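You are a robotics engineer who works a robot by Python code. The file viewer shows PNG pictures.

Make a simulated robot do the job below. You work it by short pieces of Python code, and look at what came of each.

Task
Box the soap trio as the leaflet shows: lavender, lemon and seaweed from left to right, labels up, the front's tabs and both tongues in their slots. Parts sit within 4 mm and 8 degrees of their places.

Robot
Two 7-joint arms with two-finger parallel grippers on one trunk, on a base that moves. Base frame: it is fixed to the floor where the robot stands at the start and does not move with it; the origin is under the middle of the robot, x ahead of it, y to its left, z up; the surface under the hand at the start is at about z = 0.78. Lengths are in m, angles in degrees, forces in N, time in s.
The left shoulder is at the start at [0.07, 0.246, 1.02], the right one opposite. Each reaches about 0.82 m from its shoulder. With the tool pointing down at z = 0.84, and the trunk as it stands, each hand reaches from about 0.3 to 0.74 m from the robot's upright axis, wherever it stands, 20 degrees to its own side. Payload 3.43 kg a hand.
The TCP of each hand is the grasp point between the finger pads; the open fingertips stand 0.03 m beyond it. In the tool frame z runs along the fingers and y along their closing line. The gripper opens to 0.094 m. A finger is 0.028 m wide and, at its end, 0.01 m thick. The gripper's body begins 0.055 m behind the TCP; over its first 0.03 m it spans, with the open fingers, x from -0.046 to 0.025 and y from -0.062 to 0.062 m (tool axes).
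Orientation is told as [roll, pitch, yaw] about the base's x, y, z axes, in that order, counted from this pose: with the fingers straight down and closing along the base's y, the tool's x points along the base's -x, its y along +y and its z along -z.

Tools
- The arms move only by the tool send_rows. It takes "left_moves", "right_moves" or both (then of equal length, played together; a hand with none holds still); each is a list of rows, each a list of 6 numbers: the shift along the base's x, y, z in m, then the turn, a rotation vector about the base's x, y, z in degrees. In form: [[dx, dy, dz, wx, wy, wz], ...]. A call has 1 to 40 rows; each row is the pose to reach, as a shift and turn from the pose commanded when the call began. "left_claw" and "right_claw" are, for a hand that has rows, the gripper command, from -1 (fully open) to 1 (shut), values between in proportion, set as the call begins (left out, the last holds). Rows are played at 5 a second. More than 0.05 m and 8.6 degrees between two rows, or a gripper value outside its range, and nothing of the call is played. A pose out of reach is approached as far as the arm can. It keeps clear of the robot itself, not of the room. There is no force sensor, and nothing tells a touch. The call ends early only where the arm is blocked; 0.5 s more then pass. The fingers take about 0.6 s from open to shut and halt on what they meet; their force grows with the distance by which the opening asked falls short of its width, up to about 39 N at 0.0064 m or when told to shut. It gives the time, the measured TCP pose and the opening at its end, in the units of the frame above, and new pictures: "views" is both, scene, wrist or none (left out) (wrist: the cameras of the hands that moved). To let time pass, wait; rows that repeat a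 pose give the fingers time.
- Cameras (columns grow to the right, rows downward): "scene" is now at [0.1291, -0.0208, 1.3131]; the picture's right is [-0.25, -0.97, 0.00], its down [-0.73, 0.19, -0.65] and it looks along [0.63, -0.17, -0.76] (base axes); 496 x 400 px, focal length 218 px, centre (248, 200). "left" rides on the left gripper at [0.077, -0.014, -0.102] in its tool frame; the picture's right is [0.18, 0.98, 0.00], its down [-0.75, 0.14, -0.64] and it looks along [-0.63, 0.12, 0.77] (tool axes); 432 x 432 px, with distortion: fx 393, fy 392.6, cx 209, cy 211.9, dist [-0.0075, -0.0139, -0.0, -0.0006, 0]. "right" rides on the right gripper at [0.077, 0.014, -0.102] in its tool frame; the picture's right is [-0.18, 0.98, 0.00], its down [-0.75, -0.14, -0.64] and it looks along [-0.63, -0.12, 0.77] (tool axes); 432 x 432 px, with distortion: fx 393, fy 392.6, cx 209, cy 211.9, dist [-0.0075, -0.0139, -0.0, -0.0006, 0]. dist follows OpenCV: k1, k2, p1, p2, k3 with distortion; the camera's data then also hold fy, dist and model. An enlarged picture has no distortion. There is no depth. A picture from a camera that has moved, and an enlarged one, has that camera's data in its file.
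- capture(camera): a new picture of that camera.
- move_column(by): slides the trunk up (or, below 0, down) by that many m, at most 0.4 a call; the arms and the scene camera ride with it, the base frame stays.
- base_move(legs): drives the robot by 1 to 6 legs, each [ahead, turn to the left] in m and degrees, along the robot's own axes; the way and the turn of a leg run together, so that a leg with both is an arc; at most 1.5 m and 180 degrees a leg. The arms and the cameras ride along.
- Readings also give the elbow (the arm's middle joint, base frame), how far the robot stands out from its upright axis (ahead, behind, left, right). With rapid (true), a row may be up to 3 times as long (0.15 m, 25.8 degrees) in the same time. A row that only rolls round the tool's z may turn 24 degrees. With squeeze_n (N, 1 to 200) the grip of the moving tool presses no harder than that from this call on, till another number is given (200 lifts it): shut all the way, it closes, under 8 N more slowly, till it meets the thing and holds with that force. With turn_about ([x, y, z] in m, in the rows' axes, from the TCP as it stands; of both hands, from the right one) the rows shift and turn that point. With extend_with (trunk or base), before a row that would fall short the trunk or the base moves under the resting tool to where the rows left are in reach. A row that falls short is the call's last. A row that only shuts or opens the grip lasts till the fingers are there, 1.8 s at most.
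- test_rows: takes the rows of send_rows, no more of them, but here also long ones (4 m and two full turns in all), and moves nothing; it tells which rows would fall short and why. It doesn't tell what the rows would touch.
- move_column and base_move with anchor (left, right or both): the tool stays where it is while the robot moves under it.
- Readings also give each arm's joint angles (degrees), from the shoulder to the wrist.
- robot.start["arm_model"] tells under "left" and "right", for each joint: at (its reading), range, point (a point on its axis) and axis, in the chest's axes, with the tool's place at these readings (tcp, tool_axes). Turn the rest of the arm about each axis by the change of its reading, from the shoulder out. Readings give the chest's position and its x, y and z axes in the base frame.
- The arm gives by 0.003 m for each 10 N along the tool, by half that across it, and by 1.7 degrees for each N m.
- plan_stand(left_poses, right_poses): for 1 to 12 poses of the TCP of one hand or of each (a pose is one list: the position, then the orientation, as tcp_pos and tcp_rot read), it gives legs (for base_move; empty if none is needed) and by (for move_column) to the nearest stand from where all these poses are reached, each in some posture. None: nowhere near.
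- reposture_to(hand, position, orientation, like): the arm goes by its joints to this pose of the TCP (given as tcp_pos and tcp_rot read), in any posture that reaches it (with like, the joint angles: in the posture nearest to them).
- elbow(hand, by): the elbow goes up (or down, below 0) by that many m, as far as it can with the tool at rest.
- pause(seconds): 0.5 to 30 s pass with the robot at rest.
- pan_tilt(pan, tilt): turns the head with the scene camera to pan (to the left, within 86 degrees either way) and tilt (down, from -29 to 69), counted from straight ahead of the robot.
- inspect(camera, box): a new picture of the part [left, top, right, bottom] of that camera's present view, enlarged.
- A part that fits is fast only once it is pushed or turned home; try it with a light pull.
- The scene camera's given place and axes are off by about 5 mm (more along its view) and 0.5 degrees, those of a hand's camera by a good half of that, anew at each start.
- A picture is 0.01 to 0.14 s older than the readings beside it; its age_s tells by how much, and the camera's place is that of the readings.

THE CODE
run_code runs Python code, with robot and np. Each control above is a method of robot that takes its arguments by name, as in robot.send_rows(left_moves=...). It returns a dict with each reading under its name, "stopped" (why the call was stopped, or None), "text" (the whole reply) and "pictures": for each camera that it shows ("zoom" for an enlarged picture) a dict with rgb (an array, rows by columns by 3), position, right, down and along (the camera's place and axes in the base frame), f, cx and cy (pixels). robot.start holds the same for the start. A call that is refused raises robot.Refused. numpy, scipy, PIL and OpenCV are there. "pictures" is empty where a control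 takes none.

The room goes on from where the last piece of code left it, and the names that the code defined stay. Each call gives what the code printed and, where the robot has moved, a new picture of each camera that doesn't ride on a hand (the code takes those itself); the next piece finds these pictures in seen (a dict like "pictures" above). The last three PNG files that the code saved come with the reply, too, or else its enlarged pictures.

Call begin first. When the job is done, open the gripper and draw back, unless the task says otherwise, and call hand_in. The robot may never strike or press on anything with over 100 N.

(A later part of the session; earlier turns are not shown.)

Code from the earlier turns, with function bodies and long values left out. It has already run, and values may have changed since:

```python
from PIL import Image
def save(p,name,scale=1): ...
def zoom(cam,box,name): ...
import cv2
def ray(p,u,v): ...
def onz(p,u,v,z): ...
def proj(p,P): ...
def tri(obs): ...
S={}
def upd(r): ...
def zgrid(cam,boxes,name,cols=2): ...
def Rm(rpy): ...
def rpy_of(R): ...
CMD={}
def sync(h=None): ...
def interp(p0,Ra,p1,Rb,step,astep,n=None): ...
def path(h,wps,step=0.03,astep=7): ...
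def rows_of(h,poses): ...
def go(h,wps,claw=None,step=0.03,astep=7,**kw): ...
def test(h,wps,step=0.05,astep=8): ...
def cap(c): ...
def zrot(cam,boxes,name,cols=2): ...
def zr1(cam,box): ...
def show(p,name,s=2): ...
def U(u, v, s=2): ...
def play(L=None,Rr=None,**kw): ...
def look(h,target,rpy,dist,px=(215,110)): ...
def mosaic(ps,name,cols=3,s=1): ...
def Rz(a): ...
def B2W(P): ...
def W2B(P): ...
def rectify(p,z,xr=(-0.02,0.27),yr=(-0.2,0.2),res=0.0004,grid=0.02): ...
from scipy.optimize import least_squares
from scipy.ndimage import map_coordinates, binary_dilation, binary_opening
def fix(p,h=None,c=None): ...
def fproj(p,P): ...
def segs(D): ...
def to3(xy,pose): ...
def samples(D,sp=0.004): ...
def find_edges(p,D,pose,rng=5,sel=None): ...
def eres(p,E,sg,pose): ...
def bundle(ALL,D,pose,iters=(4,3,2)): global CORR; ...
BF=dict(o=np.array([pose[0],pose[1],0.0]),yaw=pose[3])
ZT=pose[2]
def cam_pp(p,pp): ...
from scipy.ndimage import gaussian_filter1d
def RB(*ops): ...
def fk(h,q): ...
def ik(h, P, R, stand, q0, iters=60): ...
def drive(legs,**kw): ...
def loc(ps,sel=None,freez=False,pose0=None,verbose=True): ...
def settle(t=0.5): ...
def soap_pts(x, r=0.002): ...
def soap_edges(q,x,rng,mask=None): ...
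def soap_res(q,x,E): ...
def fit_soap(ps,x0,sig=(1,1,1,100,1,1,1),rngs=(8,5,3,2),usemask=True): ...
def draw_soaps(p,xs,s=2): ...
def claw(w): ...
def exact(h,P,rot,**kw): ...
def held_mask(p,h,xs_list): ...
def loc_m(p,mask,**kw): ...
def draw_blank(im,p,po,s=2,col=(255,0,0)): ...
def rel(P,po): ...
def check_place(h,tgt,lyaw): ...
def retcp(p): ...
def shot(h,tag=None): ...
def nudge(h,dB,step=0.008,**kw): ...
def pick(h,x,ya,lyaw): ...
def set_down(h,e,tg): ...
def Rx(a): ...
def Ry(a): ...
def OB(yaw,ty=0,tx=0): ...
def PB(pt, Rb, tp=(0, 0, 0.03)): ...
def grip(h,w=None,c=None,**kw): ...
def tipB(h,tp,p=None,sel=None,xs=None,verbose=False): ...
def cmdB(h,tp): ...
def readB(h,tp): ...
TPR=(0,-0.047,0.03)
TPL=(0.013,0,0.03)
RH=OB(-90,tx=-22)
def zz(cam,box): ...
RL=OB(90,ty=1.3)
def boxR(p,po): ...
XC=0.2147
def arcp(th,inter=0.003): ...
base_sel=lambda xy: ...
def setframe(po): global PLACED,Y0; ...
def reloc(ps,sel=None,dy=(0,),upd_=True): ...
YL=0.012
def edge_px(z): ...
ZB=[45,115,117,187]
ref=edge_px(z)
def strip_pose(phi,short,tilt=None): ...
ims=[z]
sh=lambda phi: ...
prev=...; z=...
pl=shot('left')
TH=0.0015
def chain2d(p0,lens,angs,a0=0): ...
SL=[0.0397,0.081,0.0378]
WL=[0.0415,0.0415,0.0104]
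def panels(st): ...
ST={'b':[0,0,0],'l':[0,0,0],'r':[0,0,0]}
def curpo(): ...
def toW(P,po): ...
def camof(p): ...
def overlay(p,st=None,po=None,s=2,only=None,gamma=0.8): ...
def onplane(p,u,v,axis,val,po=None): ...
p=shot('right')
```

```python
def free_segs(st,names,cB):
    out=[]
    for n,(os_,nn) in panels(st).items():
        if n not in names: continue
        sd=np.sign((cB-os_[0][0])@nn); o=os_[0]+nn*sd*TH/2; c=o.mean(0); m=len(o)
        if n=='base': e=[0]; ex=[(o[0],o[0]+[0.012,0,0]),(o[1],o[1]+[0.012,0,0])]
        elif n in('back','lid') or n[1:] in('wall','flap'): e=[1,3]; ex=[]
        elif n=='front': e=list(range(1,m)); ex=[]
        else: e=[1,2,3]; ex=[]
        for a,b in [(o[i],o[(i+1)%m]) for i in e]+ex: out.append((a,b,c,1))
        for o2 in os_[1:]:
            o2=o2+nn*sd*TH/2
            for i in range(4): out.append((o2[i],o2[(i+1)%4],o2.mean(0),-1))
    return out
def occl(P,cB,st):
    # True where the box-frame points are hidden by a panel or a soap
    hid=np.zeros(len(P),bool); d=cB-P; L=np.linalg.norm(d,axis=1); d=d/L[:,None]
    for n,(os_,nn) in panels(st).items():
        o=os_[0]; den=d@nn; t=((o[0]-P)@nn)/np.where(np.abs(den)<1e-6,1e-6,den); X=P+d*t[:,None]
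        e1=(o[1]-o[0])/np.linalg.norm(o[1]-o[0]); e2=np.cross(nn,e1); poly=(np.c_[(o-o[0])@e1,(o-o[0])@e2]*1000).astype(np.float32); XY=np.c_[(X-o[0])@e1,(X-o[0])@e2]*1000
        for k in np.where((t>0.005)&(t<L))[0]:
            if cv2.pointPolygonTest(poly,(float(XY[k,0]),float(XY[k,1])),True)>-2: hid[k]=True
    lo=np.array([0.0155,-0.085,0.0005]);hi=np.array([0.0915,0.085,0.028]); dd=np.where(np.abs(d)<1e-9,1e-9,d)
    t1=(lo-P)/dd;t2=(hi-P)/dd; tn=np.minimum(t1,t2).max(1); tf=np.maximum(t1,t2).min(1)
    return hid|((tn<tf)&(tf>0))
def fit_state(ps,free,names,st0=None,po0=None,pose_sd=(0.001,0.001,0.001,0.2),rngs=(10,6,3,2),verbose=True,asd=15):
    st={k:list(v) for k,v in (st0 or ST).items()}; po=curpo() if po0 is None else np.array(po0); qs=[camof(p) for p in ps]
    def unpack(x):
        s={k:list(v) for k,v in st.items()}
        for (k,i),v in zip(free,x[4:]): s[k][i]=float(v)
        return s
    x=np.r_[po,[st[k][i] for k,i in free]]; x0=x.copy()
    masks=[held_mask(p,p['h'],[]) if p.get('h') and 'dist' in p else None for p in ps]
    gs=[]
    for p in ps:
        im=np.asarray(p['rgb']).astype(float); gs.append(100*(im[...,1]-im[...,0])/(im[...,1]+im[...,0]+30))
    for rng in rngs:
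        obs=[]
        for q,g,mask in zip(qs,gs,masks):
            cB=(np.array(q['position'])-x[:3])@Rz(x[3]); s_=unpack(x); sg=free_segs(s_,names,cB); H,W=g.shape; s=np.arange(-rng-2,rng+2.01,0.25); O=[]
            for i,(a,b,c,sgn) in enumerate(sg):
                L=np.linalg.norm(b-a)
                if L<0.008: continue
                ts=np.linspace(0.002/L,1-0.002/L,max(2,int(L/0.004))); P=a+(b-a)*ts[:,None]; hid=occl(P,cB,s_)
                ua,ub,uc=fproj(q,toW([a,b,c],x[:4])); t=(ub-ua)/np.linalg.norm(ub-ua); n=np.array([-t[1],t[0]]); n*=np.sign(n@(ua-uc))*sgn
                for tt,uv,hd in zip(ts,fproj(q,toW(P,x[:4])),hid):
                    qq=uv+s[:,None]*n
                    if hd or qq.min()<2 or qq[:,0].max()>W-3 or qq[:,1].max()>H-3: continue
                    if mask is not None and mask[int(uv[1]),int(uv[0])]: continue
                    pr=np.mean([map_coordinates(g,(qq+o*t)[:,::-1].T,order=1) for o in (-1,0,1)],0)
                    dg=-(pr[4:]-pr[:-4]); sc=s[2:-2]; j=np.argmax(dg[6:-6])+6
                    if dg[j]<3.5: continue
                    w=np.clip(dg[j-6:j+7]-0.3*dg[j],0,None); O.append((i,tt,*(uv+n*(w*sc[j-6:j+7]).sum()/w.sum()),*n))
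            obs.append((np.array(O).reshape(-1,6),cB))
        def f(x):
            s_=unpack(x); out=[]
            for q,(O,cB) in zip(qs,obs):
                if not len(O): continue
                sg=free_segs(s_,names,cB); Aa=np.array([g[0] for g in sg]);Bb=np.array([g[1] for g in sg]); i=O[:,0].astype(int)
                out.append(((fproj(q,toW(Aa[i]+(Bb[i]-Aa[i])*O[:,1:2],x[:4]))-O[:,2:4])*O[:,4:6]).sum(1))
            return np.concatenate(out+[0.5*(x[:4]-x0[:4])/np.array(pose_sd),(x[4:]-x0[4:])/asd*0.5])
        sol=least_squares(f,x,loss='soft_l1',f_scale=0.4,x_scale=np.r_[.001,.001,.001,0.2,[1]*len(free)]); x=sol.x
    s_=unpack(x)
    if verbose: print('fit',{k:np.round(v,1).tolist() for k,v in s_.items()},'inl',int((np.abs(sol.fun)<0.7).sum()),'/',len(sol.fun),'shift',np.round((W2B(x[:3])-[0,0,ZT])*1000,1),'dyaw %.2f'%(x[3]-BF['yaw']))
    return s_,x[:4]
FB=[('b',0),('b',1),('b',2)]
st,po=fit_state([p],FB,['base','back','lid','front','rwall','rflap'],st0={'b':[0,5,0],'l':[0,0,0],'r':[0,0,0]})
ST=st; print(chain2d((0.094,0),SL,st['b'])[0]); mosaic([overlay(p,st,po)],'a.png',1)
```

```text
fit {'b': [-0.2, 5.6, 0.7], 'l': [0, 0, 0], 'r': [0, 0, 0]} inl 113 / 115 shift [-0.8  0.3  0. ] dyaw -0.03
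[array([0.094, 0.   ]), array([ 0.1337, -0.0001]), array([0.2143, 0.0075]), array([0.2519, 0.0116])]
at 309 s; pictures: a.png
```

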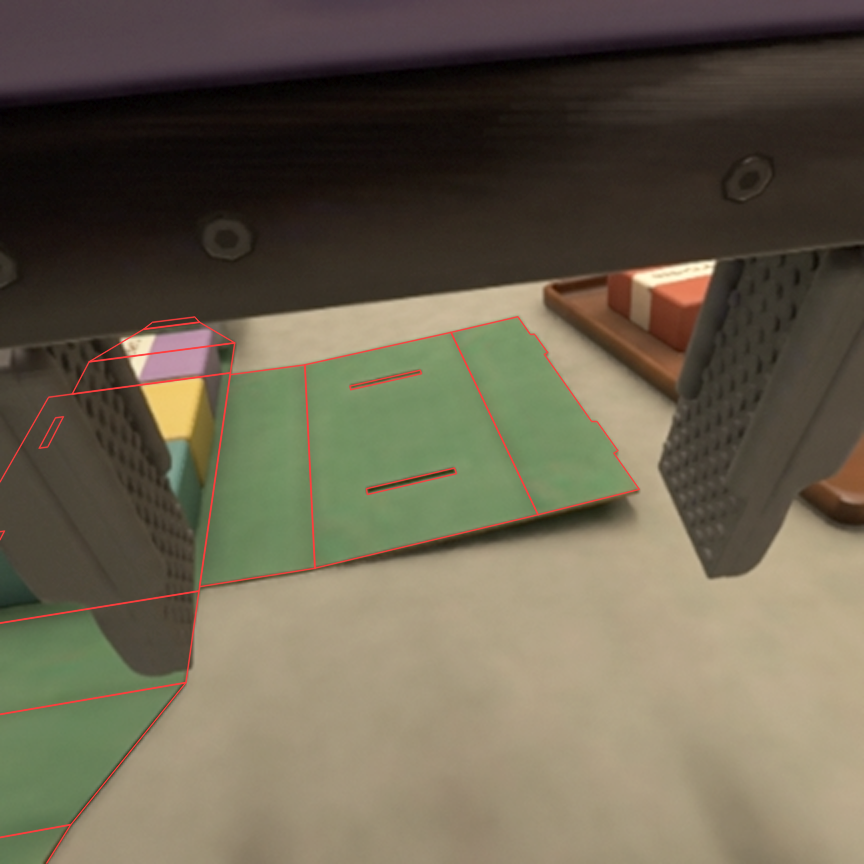

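```python
go('left',[PB((0.053,0.122,0.01),RH,TPL)],step=0.005,quiet=True); go('left',[PB((0.053,0.13,0.08),RH,TPL)],quiet=True)
go('left',[PB((0.157,0.09,0.08),RH,TPL)],quiet=True,claw=claw(0.01)); settle(); go('left',[PB((0.157,0.072,0.03),RH,TPL),PB((0.157,0.072,0.009),RH,TPL)],step=0.015)
RS=OB(90,ty=25); TPS=(0,-0.047,0.024); YR=-0.012
wp=[PB((0.24,-0.05,0.1),RS,TPS),PB((0.262,YR,0.05),RS,TPS),PB((0.26,YR,0.0105),RS,TPS)]
t=test('right',wp)
if 'every row' in t['text']:
    go('right',wp,step=0.02); go('right',[PB((0.254,YR,0.0105),RS,TPS)],step=0.003); settle()
    p=shot('right'); pl=shot('left'); st,po=fit_state([p],FB,['back','lid','front']); print(rel(p['tcp']+p['R']@np.array(TPS),po)*1000)
    mosaic([overlay(p,st,po),overlay(pl,st,po)],'a.png',2,0.75)
```

```text
left pos [0.5783, -0.009, 0.8215] err mm [ 1.1  0.6 -0.8] rot [0.2, -21.8, -99.9] w 0.0101 t 314.7
every row is in reach
right pos [0.6313, -0.1044, 0.8321] err mm [-1.2 -0.8 -0.7] rot [25.1, 0.2, 80.0] w 0.0939 t 318.6
right pos [0.6262, -0.1029, 0.8326] err mm [-0.4 -0.3 -0.2] rot [25.1, 0.2, 80.0] w 0.0939 t 319.4
fit {'b': [2.8, 2.0, 17.6], 'l': [0, 0, 0], 'r': [0, 0, 0]} inl 28 / 37 shift [-0.2  0.9  0. ] dyaw -0.19
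[251.3902 -13.6464  10.8996]
at 320 s; pictures: scene, a.png
```

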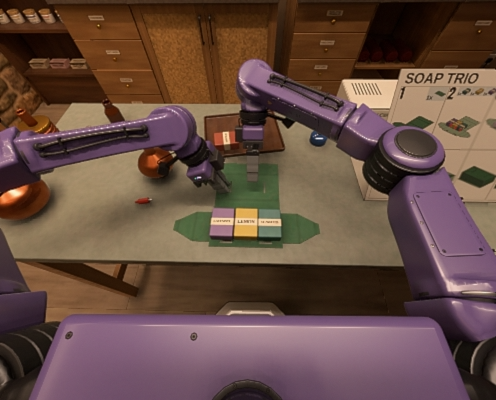

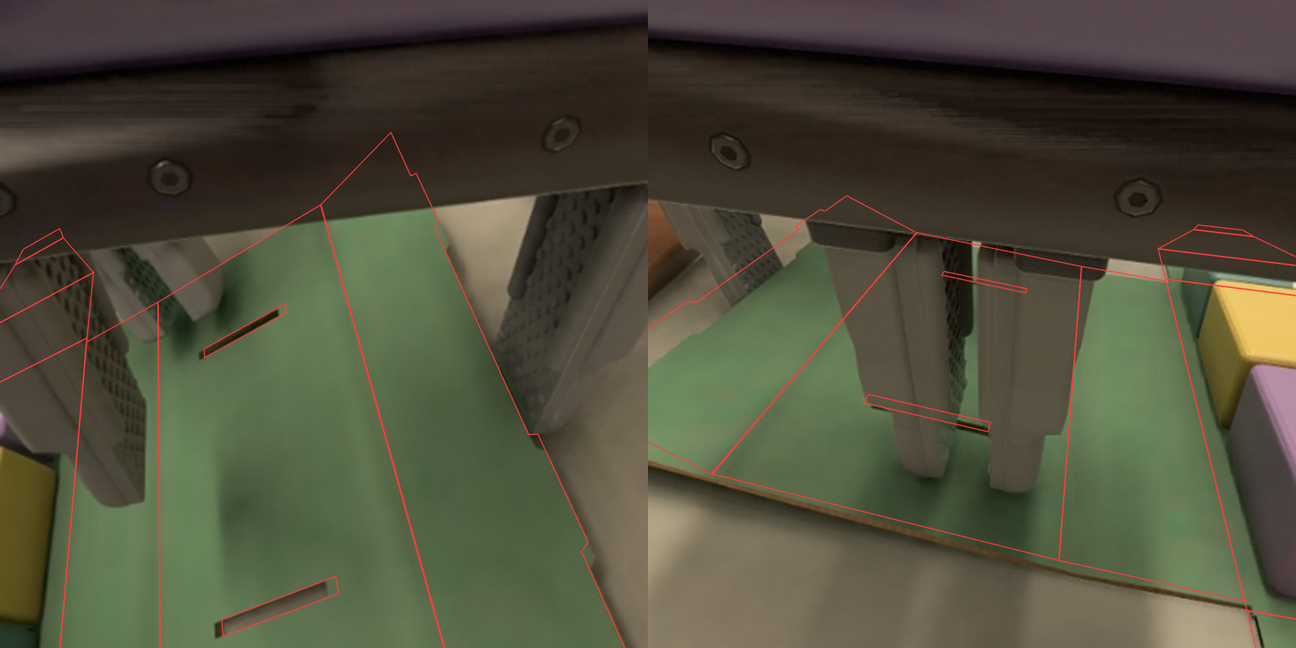

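```python
def both(Lw,Rw,n,**kw):
    L=interp(*CMD['left'],*Lw,1,1,n); R_=interp(*CMD['right'],*Rw,1,1,n); return play(L=L,Rr=R_,**kw)
both(PB((0.157,0.072,-0.004),RH,TPL),PB((0.2518,YR,0.0115),RS,TPS),8); settle()
ims=[shot('right')]
def fedge(th,r=0.0378,dx=0.001): 
    t=np.radians(th); return (XC+r*np.cos(t)+dx,YR,r*np.sin(t)-0.001)
play(Rr=[PB(fedge(th,0.0375),RS,TPS) for th in np.arange(21,46,3)]); settle()
p=shot('right'); pl=shot('left'); stt={'b':[0,0,45],'l':[0]*3,'r':[0]*3}
mosaic([draw_soaps(ims[0],[]),overlay(p,stt),overlay(pl,stt)],'a.png',3,0.55)
```

```text
left pos [0.5771, -0.0092, 0.8149] err mm [-0.1  0.4  5.6] rot [0.5, -21.8, -100.0] w 0.01 t 321.6
right pos [0.6229, -0.1026, 0.833] err mm [-1.5 -0.4 -0.8] rot [24.9, 0.3, 79.8] w 0.0942 t 321.6
right pos [0.6145, -0.1015, 0.8492] err mm [-0.4 -0.9  1.4] rot [24.6, 0.5, 79.8] w 0.0942 t 324.4
at 325 s; pictures: scene, a.png
```

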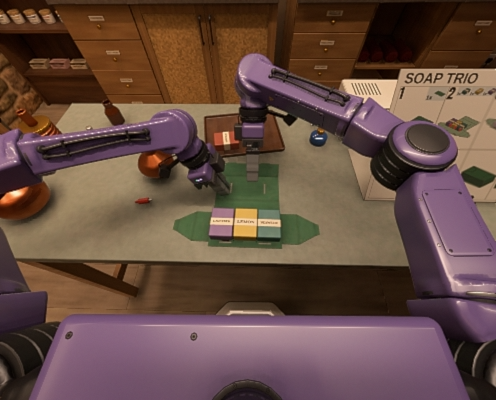

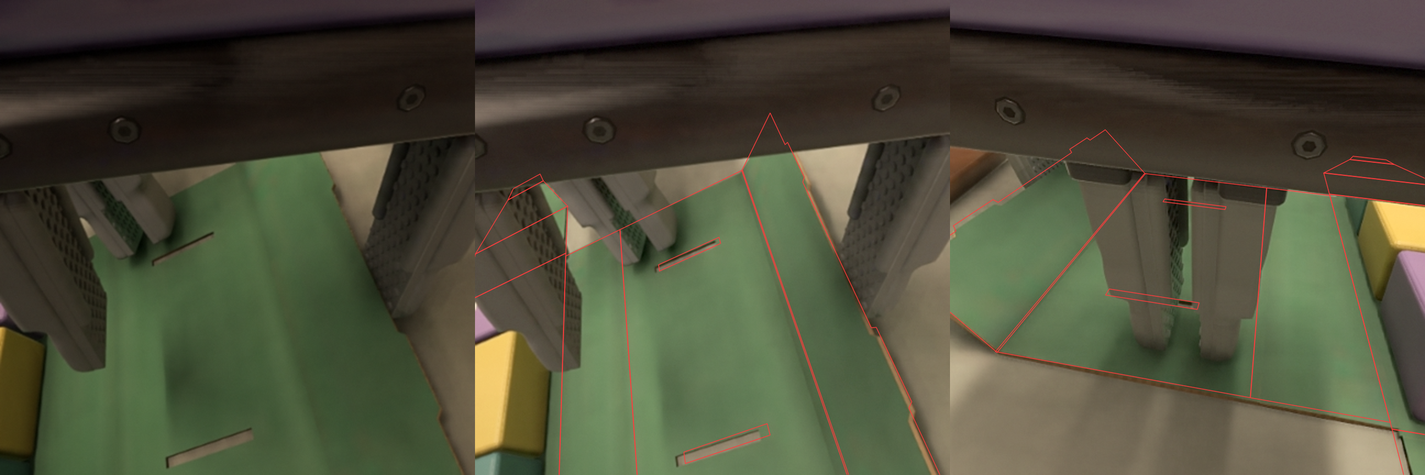

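```python
def ftip(th,r=0.031):
    t=np.radians(th); return (XC+r*np.cos(t)+0.0015*np.sin(t),YR,r*np.sin(t)-0.0007-0.0015*np.cos(t))
play(Rr=[PB(ftip(th,0.032),RS,TPR) for th in np.arange(47,96,4)]); settle(); p1=shot('right'); pl1=shot('left')
play(Rr=[PB(ftip(th,0.032),RS,TPR) for th in np.arange(88,44,-7)]); settle(); p2=shot('right'); pl2=shot('left')
def fitF(ps,th): return fit_state(ps,[('b',2)],['back','lid','front'],st0={'b':[0,0,th],'l':[0]*3,'r':[0]*3},pose_sd=(0.002,0.001,0.001,0.5),rngs=(16,10,6,3,2),asd=40)
s1,po1=fitF([p1],95); s2,po2=fitF([p2],65)
mosaic([overlay(p1,s1,po1),overlay(pl1,s1,po1),overlay(p2,s2,po2),overlay(pl2,s2,po2)],'a.png',2,0.7)
```

```text
right pos [0.5894, -0.096, 0.8598] err mm [0.3 0.1 0.8] rot [24.5, 0.3, 79.8] w 0.0942 t 327.8
right pos [0.6121, -0.0996, 0.8494] err mm [-1.2  0.7  0.4] rot [24.9, 0.1, 79.8] w 0.0939 t 330.7
fit {'b': [0.0, 0.0, 95.0], 'l': [0, 0, 0], 'r': [0, 0, 0]} inl 51 / 53 shift [0.3 1.9 0.3] dyaw -0.88
fit {'b': [0.0, 0.0, 57.8], 'l': [0, 0, 0], 'r': [0, 0, 0]} inl 81 / 84 shift [-2.   1.4 -0.3] dyaw -0.84
at 331 s; pictures: scene, a.png
```

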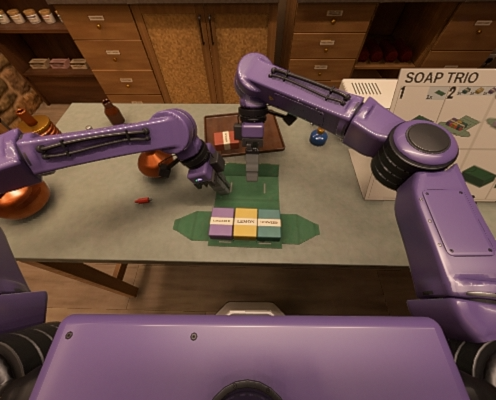

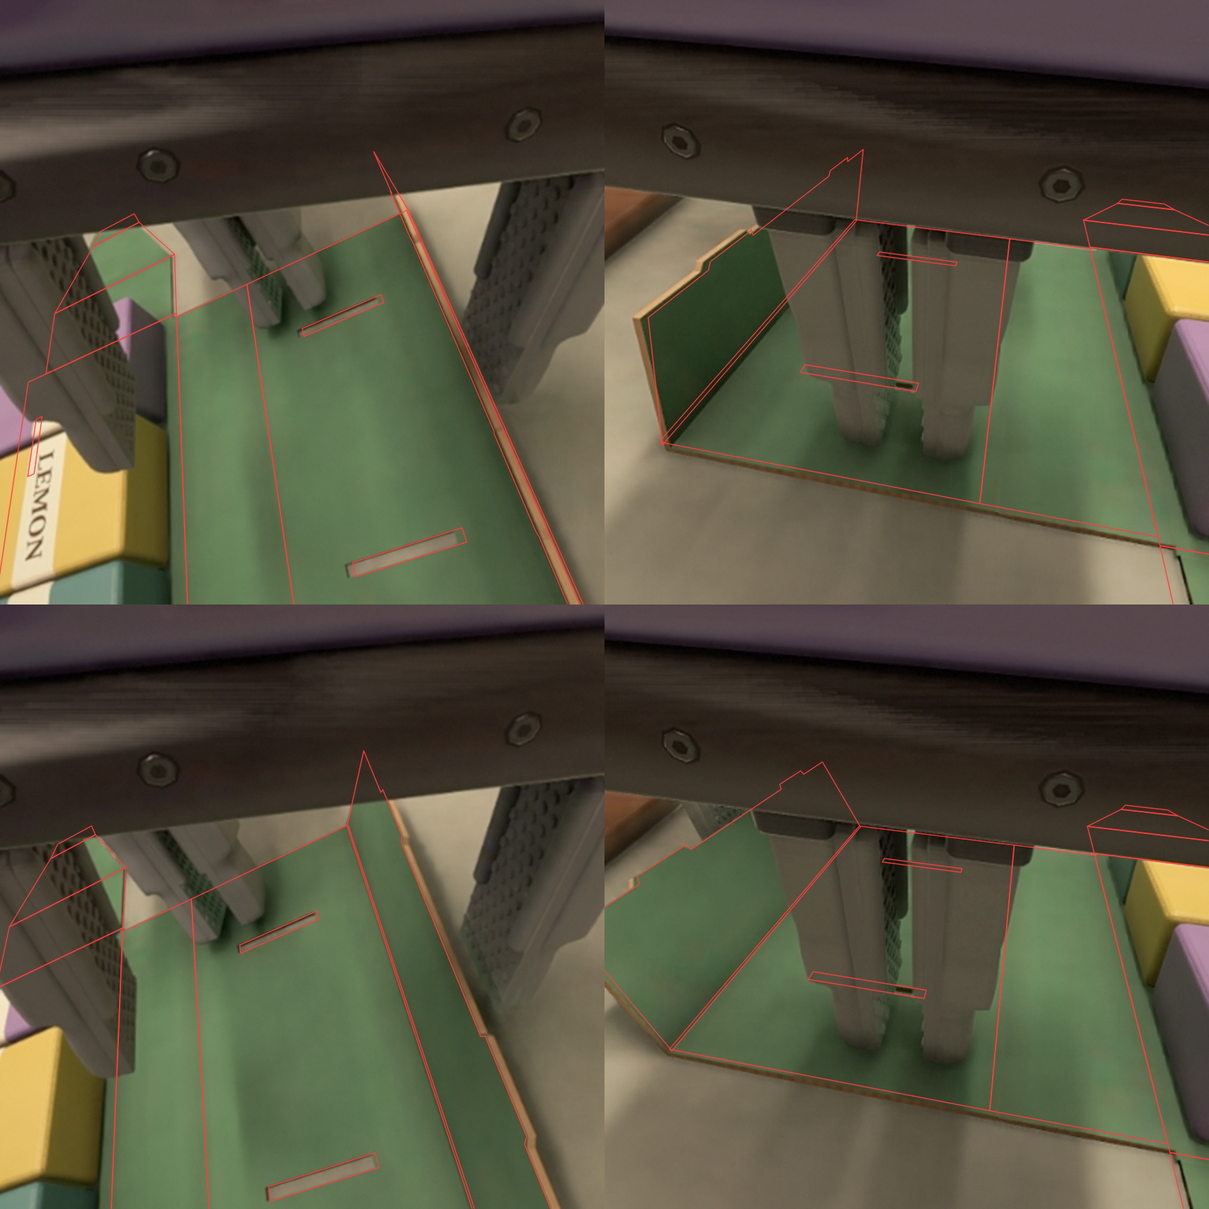

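```python
setframe(po2)
play(Rr=[PB(ftip(th,0.032),RS,TPR) for th in list(np.arange(55,100,6))+list(np.arange(100,128,3))]); settle(); p1=shot('right'); pl1=shot('left')
play(Rr=[PB(ftip(th,0.032),RS,TPR) for th in np.arange(120,64,-7)]); settle(); p2=shot('right'); pl2=shot('left')
s1,po1=fitF([p1,pl1],125); s2,po2=fitF([p2,pl2],90)
mosaic([overlay(p1,s1,po1),overlay(pl1,s1,po1),overlay(p2,s2,po2),overlay(pl2,s2,po2)],'a.png',2,0.7)
```

```text
frame {'o': array([ 0.4086, -0.051 ,  0.    ]), 'yaw': np.float64(-10.712962163583374)}
right pos [0.5699, -0.0946, 0.8549] err mm [-0.3 -0.8  1.4] rot [24.5, 0.1, 79.4] w 0.0939 t 335.2
right pos [0.5995, -0.1006, 0.8571] err mm [-0.  -1.3  0.3] rot [24.9, 0.2, 79.3] w 0.0941 t 337.8
fit {'b': [0.0, 0.0, 125.7], 'l': [0, 0, 0], 'r': [0, 0, 0]} inl 79 / 82 shift [-0.2  1.9 -0.5] dyaw -0.34
fit {'b': [0.0, 0.0, 83.5], 'l': [0, 0, 0], 'r': [0, 0, 0]} inl 91 / 118 shift [-1.5  2.  -0. ] dyaw -0.25
at 338 s; pictures: scene, a.png
```

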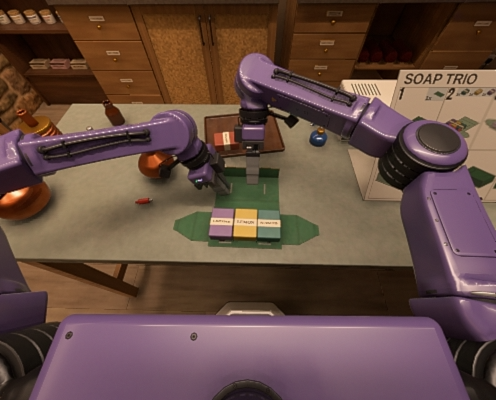

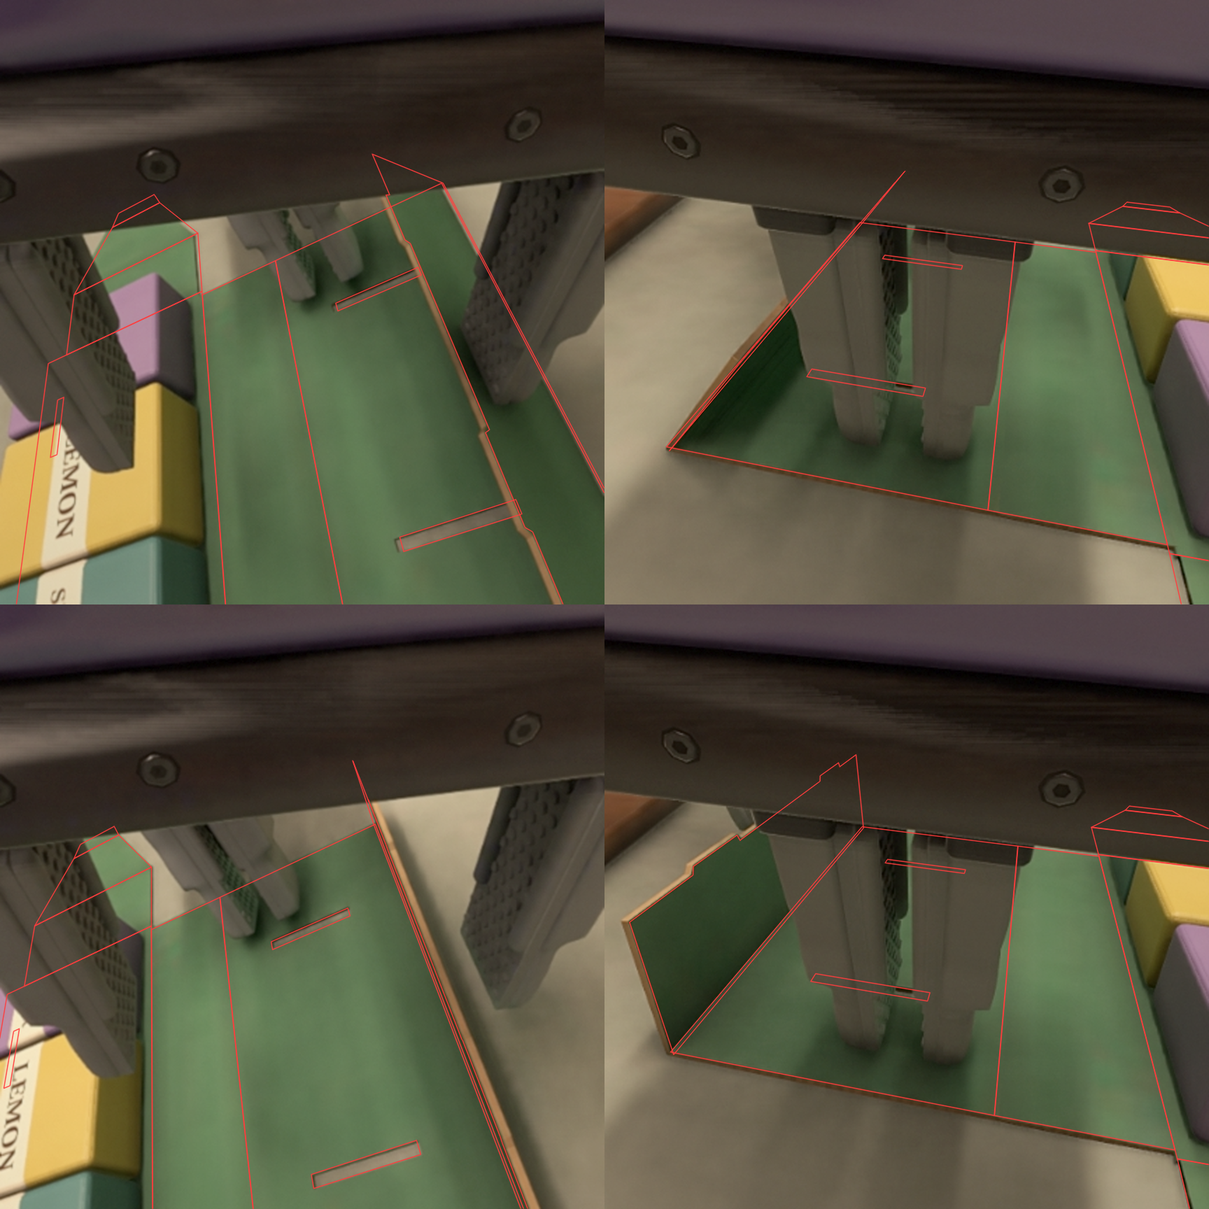

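```python
ST=s2; setframe(po2)
go('right',[PB((0.245,YR,0.035),RS,TPR)],quiet=True,step=0.01)
nudge('left',[0,0,0.012],step=0.004,quiet=True); nudge('left',[0,0.02,0.06],step=0.02,quiet=True)
go('left',[PB((0.10,0.17,0.07),RH,TPL)],quiet=True); grip('left',w=0.09,quiet=True); settle(); pl=shot('left'); p=shot('right')
st,po=fit_state([p,pl],FB,['base','back','lid','front','lwall','lflap'],st0={'b':[0,4,83.5],'l':[0]*3,'r':[0]*3},pose_sd=(0.003,0.003,0.001,1))
mosaic([overlay(p,st,po),overlay(pl,st,po)],'a.png',2,0.75)
```

```text
frame {'o': array([ 0.4075, -0.0487,  0.    ]), 'yaw': np.float64(-10.96462734657613)}
fit {'b': [0.9, 2.2, 80.4], 'l': [0, 0, 0], 'r': [0, 0, 0]} inl 166 / 244 shift [-0.8 -0.7  0.1] dyaw -0.25
at 344 s; pictures: scene, a.png
```

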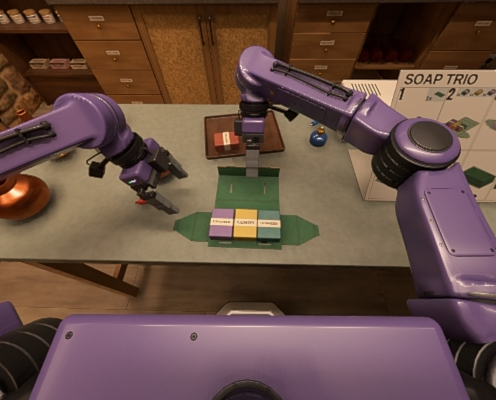

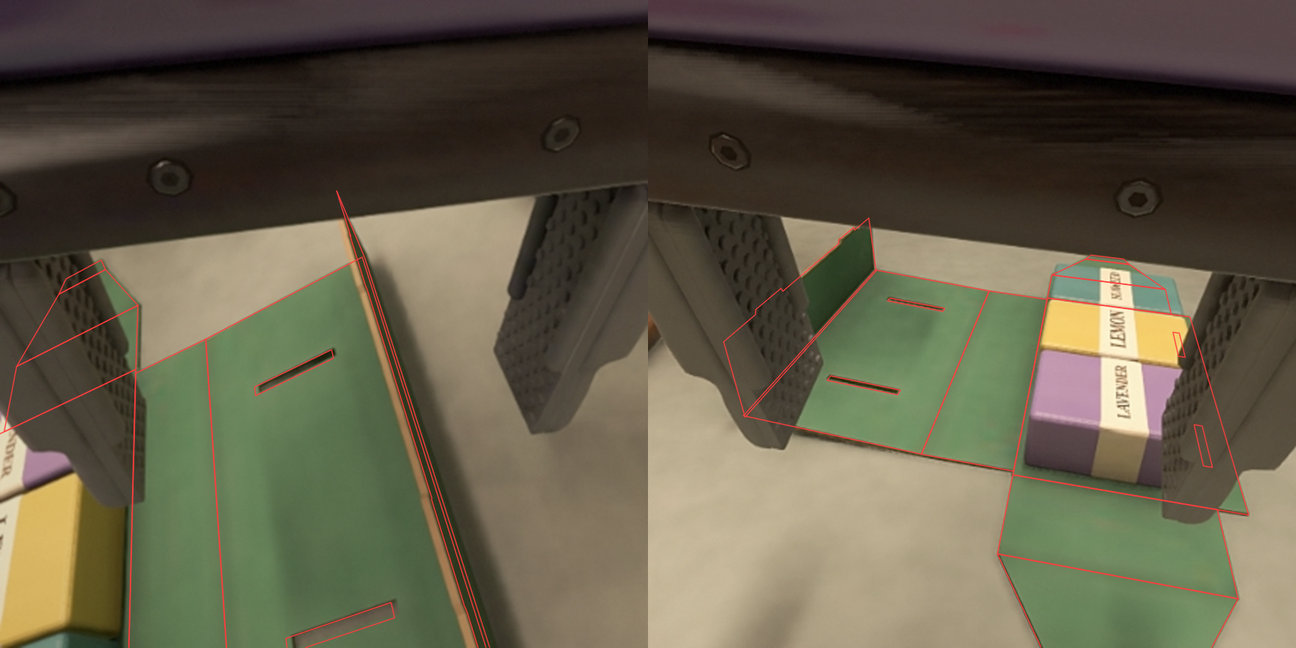

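```python
ST={'b':[0,3.2,83],'l':[0]*3,'r':[0]*3}; setframe(po)
go('left',[PB((0.053,0.122,0.06),RH,TPL)],quiet=True,claw=claw(0.055)); settle()
go('left',[PB((0.053,0.122,0.006),RH,TPL)],quiet=True,step=0.02); go('left',[PB((0.053,0.122,-0.005),RH,TPL)],step=0.004)
YR=0.0
def handle(lam,depth=0.016):
    pts,ds=chain2d((0.094,-TH/2),SL,[0,lam,83]); q=pts[2]+ds[2]*depth
    return PB((q[0],YR,q[1]),OB(90,ty=-(lam+83-90)))
go('right',[PB((0.245,-0.012,0.075),RS,TPR)],quiet=True); h0=handle(3.2)
go('right',[(h0[0]+[0,0,0.05],h0[1])],quiet=True); grip('right',w=0.04,quiet=True); go('right',[h0],step=0.012); settle()
p=shot('right'); mosaic([overlay(p)],'a.png',1)
```

```text
frame {'o': array([ 0.4065, -0.0493,  0.    ]), 'yaw': np.float64(-11.213626840594896)}
left pos [0.4813, 0.0596, 0.815] err mm [-0.8  0.3  6.7] rot [0.2, -21.9, -101.3] w 0.0546 t 348.0
right pos [0.6198, -0.0917, 0.8319] err mm [-0.2 -0.1  1.6] rot [3.8, 0.0, 78.9] w 0.0401 t 352.5
at 353 s; pictures: scene, a.png
```

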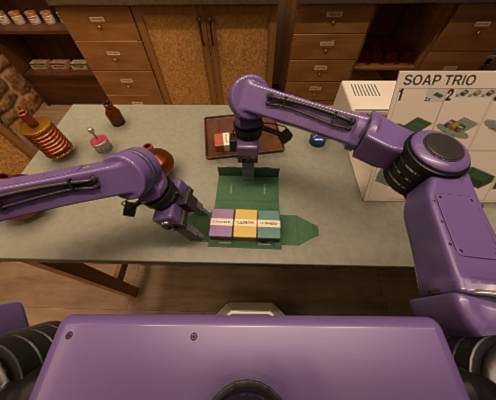

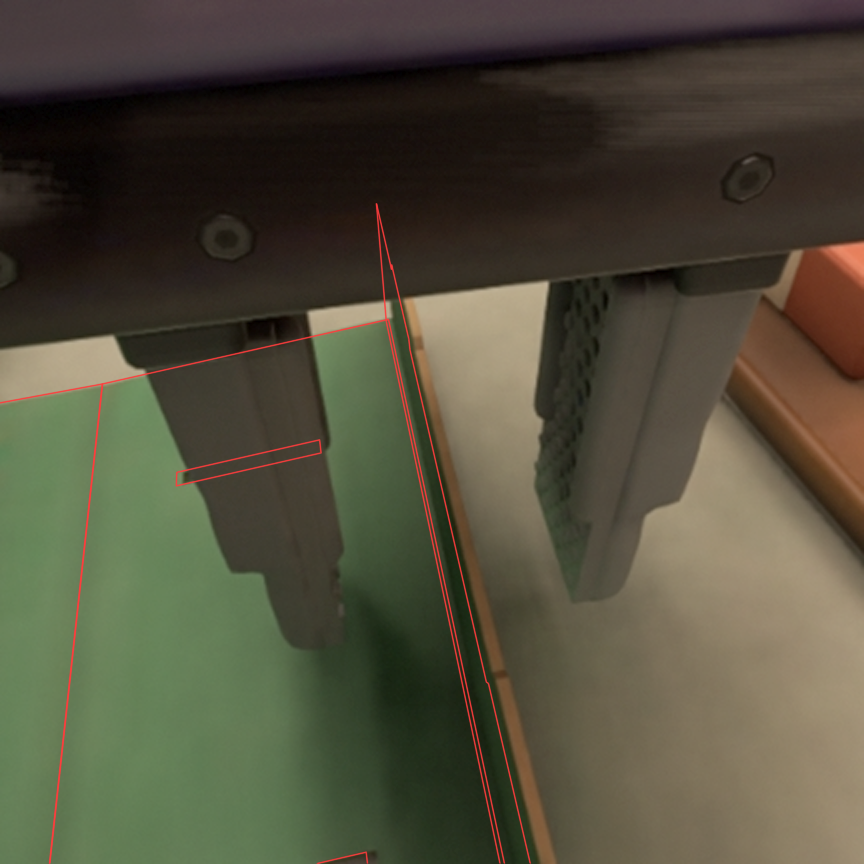

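```python
SL0=list(SL)
def handle(lam,depth=0.016):
    pts,ds=chain2d((0.0947,-TH/2),SL,[0,lam,83]); q=pts[2]+ds[2]*depth
    return PB((q[0],YR,q[1]),OB(90,ty=-(lam+83-90)))
go('right',[handle(3.2)],quiet=True); grip('right',c=1,squeeze_n=15); settle(); print(S['right_width'])
ps=[handle(a) for a in np.arange(5,69,3.0)]
t=robot.test_rows(right_moves=rows_of('right',ps)); print(t['text'])
if 'every row' in t['text']:
    play(Rr=ps); settle(); p=shot('right'); pl=shot('left'); stt={'b':[0,68,83],'l':[0]*3,'r':[0]*3}
    mosaic([overlay(p,stt),overlay(pl,stt)],'a.png',2,0.75)
```

```text
right pos [0.6212, -0.0929, 0.8306] err mm [ 0.5 -1.1  0.3] rot [3.4, 0.0, 78.9] w 0.0009 t 355.5
0.0009
every row is in reach
right pos [0.5276, -0.0759, 0.878] err mm [-1.  -2.4  0.7] rot [-61.6, -0.1, 78.7] w 0.0009 t 361.0
at 362 s; pictures: scene, a.png
```

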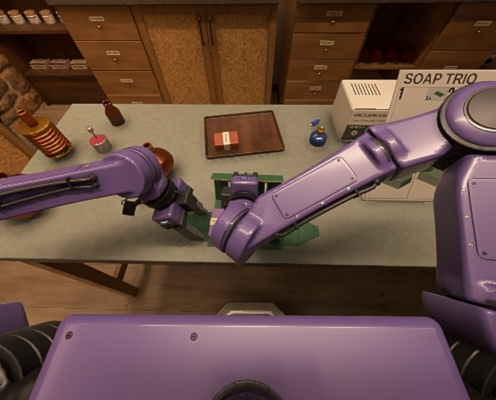

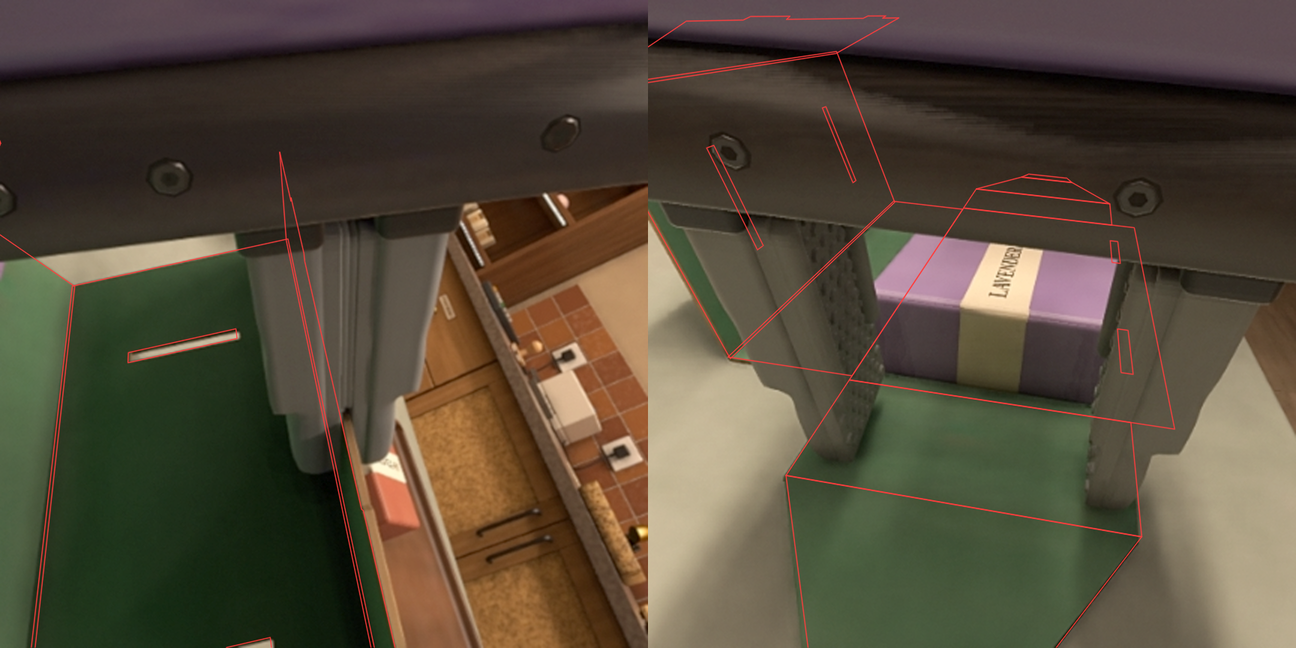

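```python
play(Rr=[handle(a) for a in np.arange(64,35,-4.0)]); grip('right',w=0.035,squeeze_n=200); settle()
go('right',[handle(36,0.07)],step=0.015,quiet=True)
VIEWR=lambda: PB((0.15,-0.17,0.11),OB(90,tx=20))
go('right',[PB((0.16,-0.05,0.16),OB(90)),VIEWR()],quiet=True,astep=8); grip('right',c=-1,quiet=True); settle(); p=shot('right')
NB=['base','back','lid','front','rwall','rflap']
st,po=fit_state([p],FB,NB,st0={'b':[0,36,83],'l':[0]*3,'r':[0]*3},rngs=(14,10,6,3,2),pose_sd=(0.002,0.002,0.001,0.5))
mosaic([overlay(p,st,po)],'a.png',1)
```

```text
right pos [0.5801, -0.0863, 0.8681] err mm [-0.6 -2.5  0.3] rot [-29.1, -0.2, 78.9] w 0.0009 t 363.7
right pos [0.5789, -0.0848, 0.8692] err mm [-1.8 -1.   1.4] rot [-29.1, -0.2, 78.9] w 0.0349 t 364.4
fit {'b': [0.7, 36.0, 80.1], 'l': [0, 0, 0], 'r': [0, 0, 0]} inl 88 / 92 shift [ 0.1  0.6 -1.3] dyaw -0.45
at 370 s; pictures: scene, a.png
```

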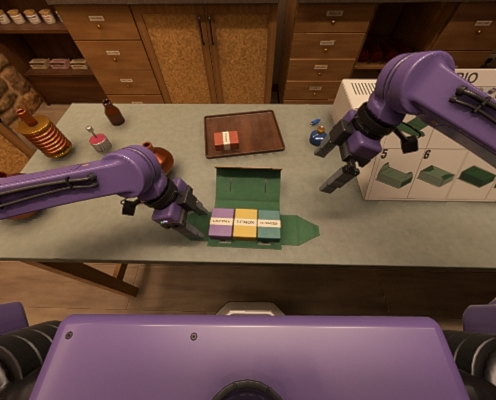

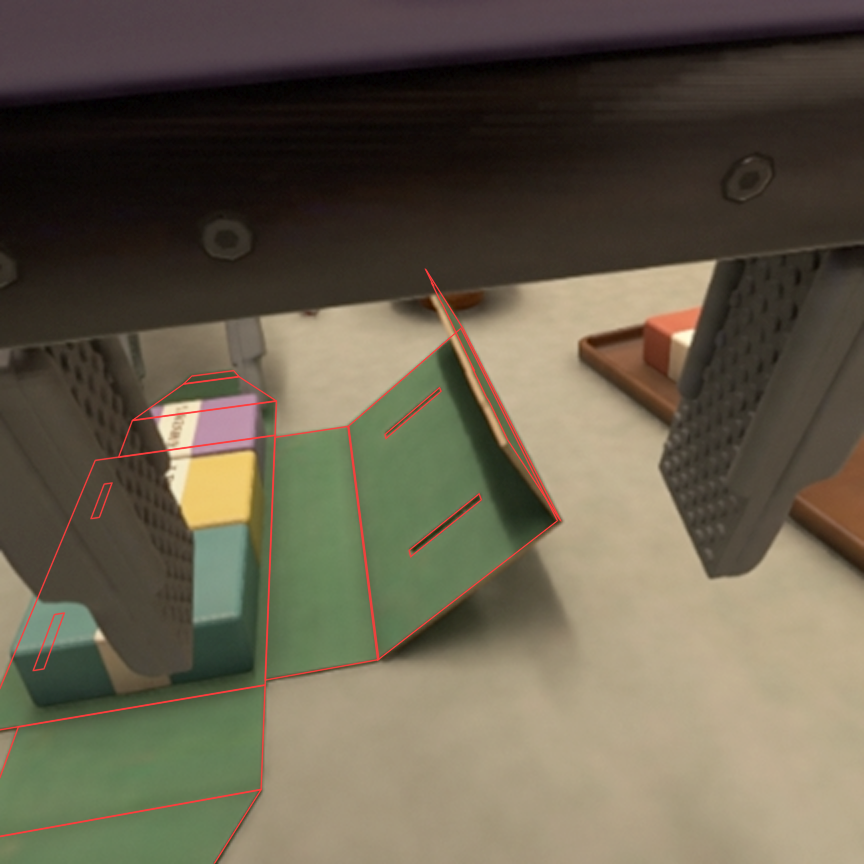

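```python
ST=st; setframe(po); XL=0.1337
def ltip(th,r=0.033):
    t=np.radians(th); return (XL+r*np.cos(t)+0.0015*np.sin(t),YR,r*np.sin(t)-0.0007-0.0015*np.cos(t))
go('right',[PB((0.21,-0.06,0.13),RS,TPR),PB((0.215,YR,0.10),RS,TPR),PB((0.212,YR,0.035),RS,TPR),PB((0.195,YR,0.022),RS,TPR)],step=0.02,quiet=True)
go('right',[PB((0.187,YR,0.023),RS,TPR),PB((0.172,YR,0.031),RS,TPR),PB(ltip(65),RS,TPR)],step=0.004,quiet=True)
play(Rr=[PB(ltip(a),RS,TPR) for a in np.arange(69,96,4.3)]); settle(); p=shot('right'); pl=shot('left')
st,po=fit_state([p,pl],FB,['back','lid','front','lwall','lflap'],st0={'b':[8,88,85],'l':[0]*3,'r':[0]*3},rngs=(20,14,10,6,3,2))
mosaic([overlay(p,st,po),overlay(pl,st,po)],'a.png',2,0.75)
```

```text
frame {'o': array([ 0.4067, -0.0487,  0.    ]), 'yaw': np.float64(-11.661711794968685)}
right pos [0.5088, -0.0718, 0.8599] err mm [ 1.7 -2.3 -0.1] rot [24.7, -0.2, 78.2] w 0.0939 t 379.1
fit {'b': [10.2, 76.7, 86.1], 'l': [0, 0, 0], 'r': [0, 0, 0]} inl 43 / 46 shift [-2.  -0.2  0.5] dyaw -0.28
at 380 s; pictures: scene, a.png
```

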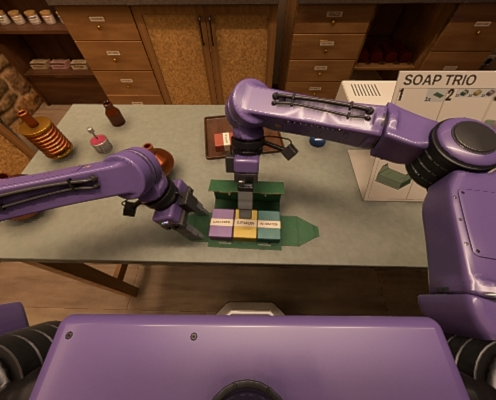

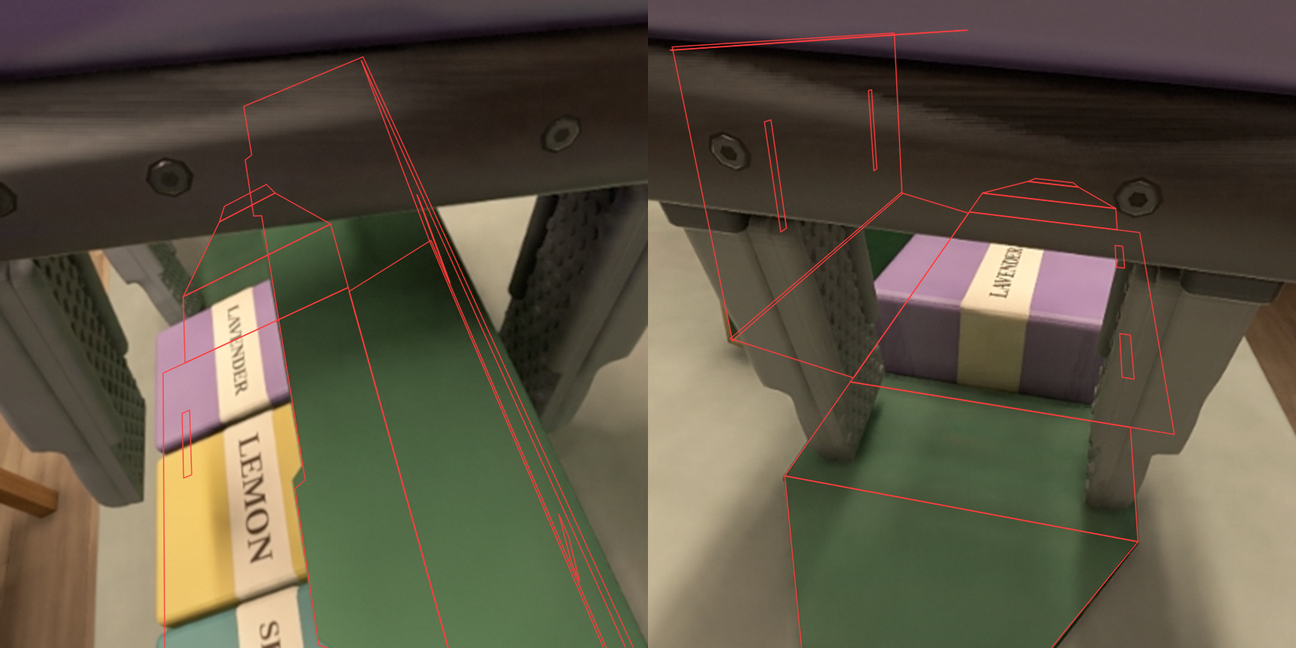

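```python
def sz(box=(185,160,325,273)):
    z=dict(robot.inspect(camera='scene',box=list(box))['pictures']['zoom']); return z
z=sz(); 
st,poS=fit_state([z],FB,['base','back','lid','front','rwall','rflap','rtongue'],st0={'b':[8,80,85],'l':[0]*3,'r':[0]*3},rngs=(14,10,6,3,2),pose_sd=(0.005,0.005,0.002,0.7))
Image.fromarray(overlay(z,st,poS)).save('a.png')
```

```text
fit {'b': [6.3, 81.9, 78.8], 'l': [0, 0, 0], 'r': [0, 0, 0]} inl 202 / 230 shift [  8.5  -4.6 -10. ] dyaw 0.08
at 380 s; pictures: a.png
```

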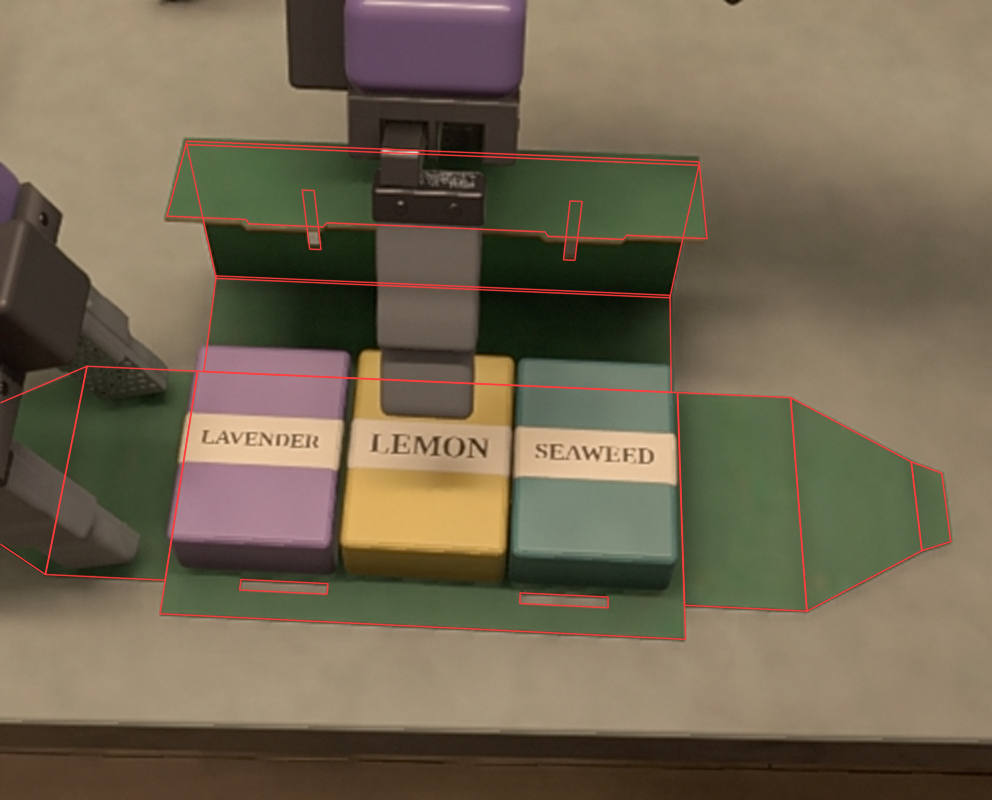

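```python
NS=['base','back','lid','front','rwall','rflap','rtongue','lwall']
def sfit(st0,free=FB,names=NS,name='a.png',box=(185,160,325,273),rngs=(14,10,6,3,2),**kw):
    global poS
    z=sz(box); st,poS=fit_state([z],free,names,st0=st0,po0=poS,rngs=rngs,pose_sd=(0.003,0.003,0.002,0.7),**kw)
    if name: Image.fromarray(overlay(z,st,poS)).save(name)
    return st
def B_(a,b,c): return {'b':[a,b,c],'l':list(ST['l']),'r':list(ST['r'])}
play(Rr=[PB(ltip(a),RS,TPR) for a in np.arange(99,126,3.7)]); settle()
st=sfit(B_(5,115,82)); print(chain2d((0.094,0),SL,st['b'])[0])
```

```text
right pos [0.4913, -0.0675, 0.8553] err mm [ 0.2 -1.3  0.4] rot [24.6, -0.1, 78.1] w 0.0939 t 381.7
fit {'b': [7.8, 120.6, 74.5], 'l': [0, 0, 0], 'r': [0, 0, 0]} inl 218 / 254 shift [ 8.3 -4.6 -9.4] dyaw 0.03
[array([0.094, 0.   ]), array([0.1333, 0.0054]), array([0.083 , 0.0689]), array([0.0482, 0.0542])]
at 382 s; pictures: scene, a.png
```

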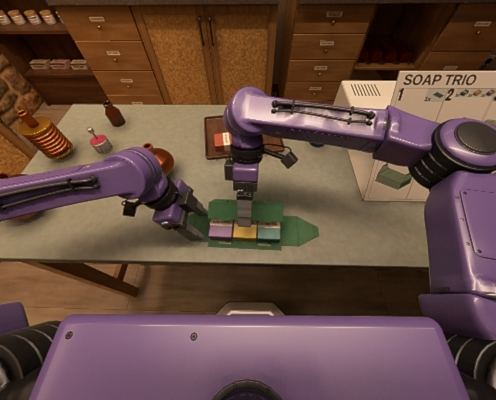

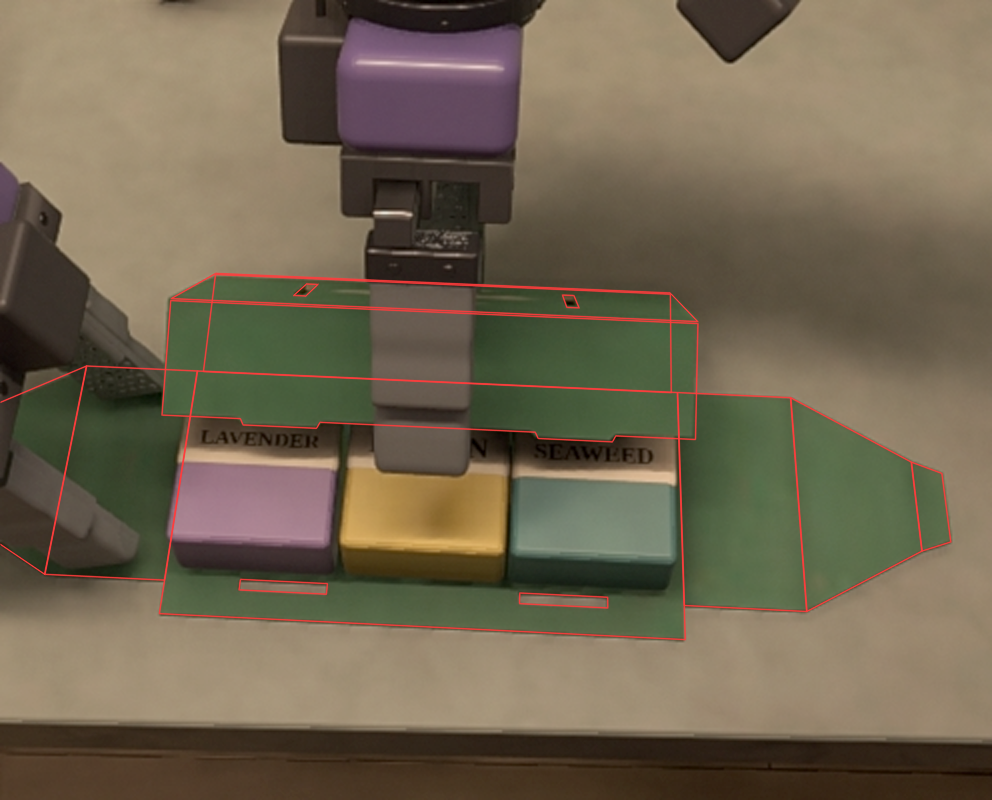

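```python
play(Rr=[PB(ltip(a),RS,TPR) for a in (127,129,131)]); settle()
st=sfit(B_(8,127,78),name='b.png')
play(Rr=[PB(ltip(a),RS,TPR) for a in np.arange(124,66,-7)]); settle()
go('right',[PB((0.165,YR,0.04),RS,TPR),PB((0.18,YR,0.13),RS,TPR),PB((0.12,-0.2,0.12),OB(90,tx=25))],quiet=True,astep=8); settle(); p=shot('right')
st,po=fit_state([p],FB,NB,st0=B_(0,85,83),rngs=(14,10,6,3,2),pose_sd=(0.002,0.002,0.001,0.5))
mosaic([overlay(p,st,po)],'a.png',1)
```

```text
right pos [0.4898, -0.0678, 0.8539] err mm [ 1.5 -2.2  1. ] rot [24.6, 0.0, 78.1] w 0.0939 t 383.0
fit {'b': [7.6, 128.8, 67.0], 'l': [0, 0, 0], 'r': [0, 0, 0]} inl 222 / 249 shift [ 8.4 -4.7 -9.6] dyaw 0.02
right pos [0.5227, -0.0727, 0.856] err mm [ 0.9 -0.2 -1.1] rot [25.2, -0.1, 78.3] w 0.0939 t 386.0
fit {'b': [3.6, 85.3, 81.4], 'l': [0, 0, 0], 'r': [0, 0, 0]} inl 100 / 135 shift [-0.1  1.5 -0.7] dyaw -0.11
at 390 s; pictures: scene, b.png, a.png
```

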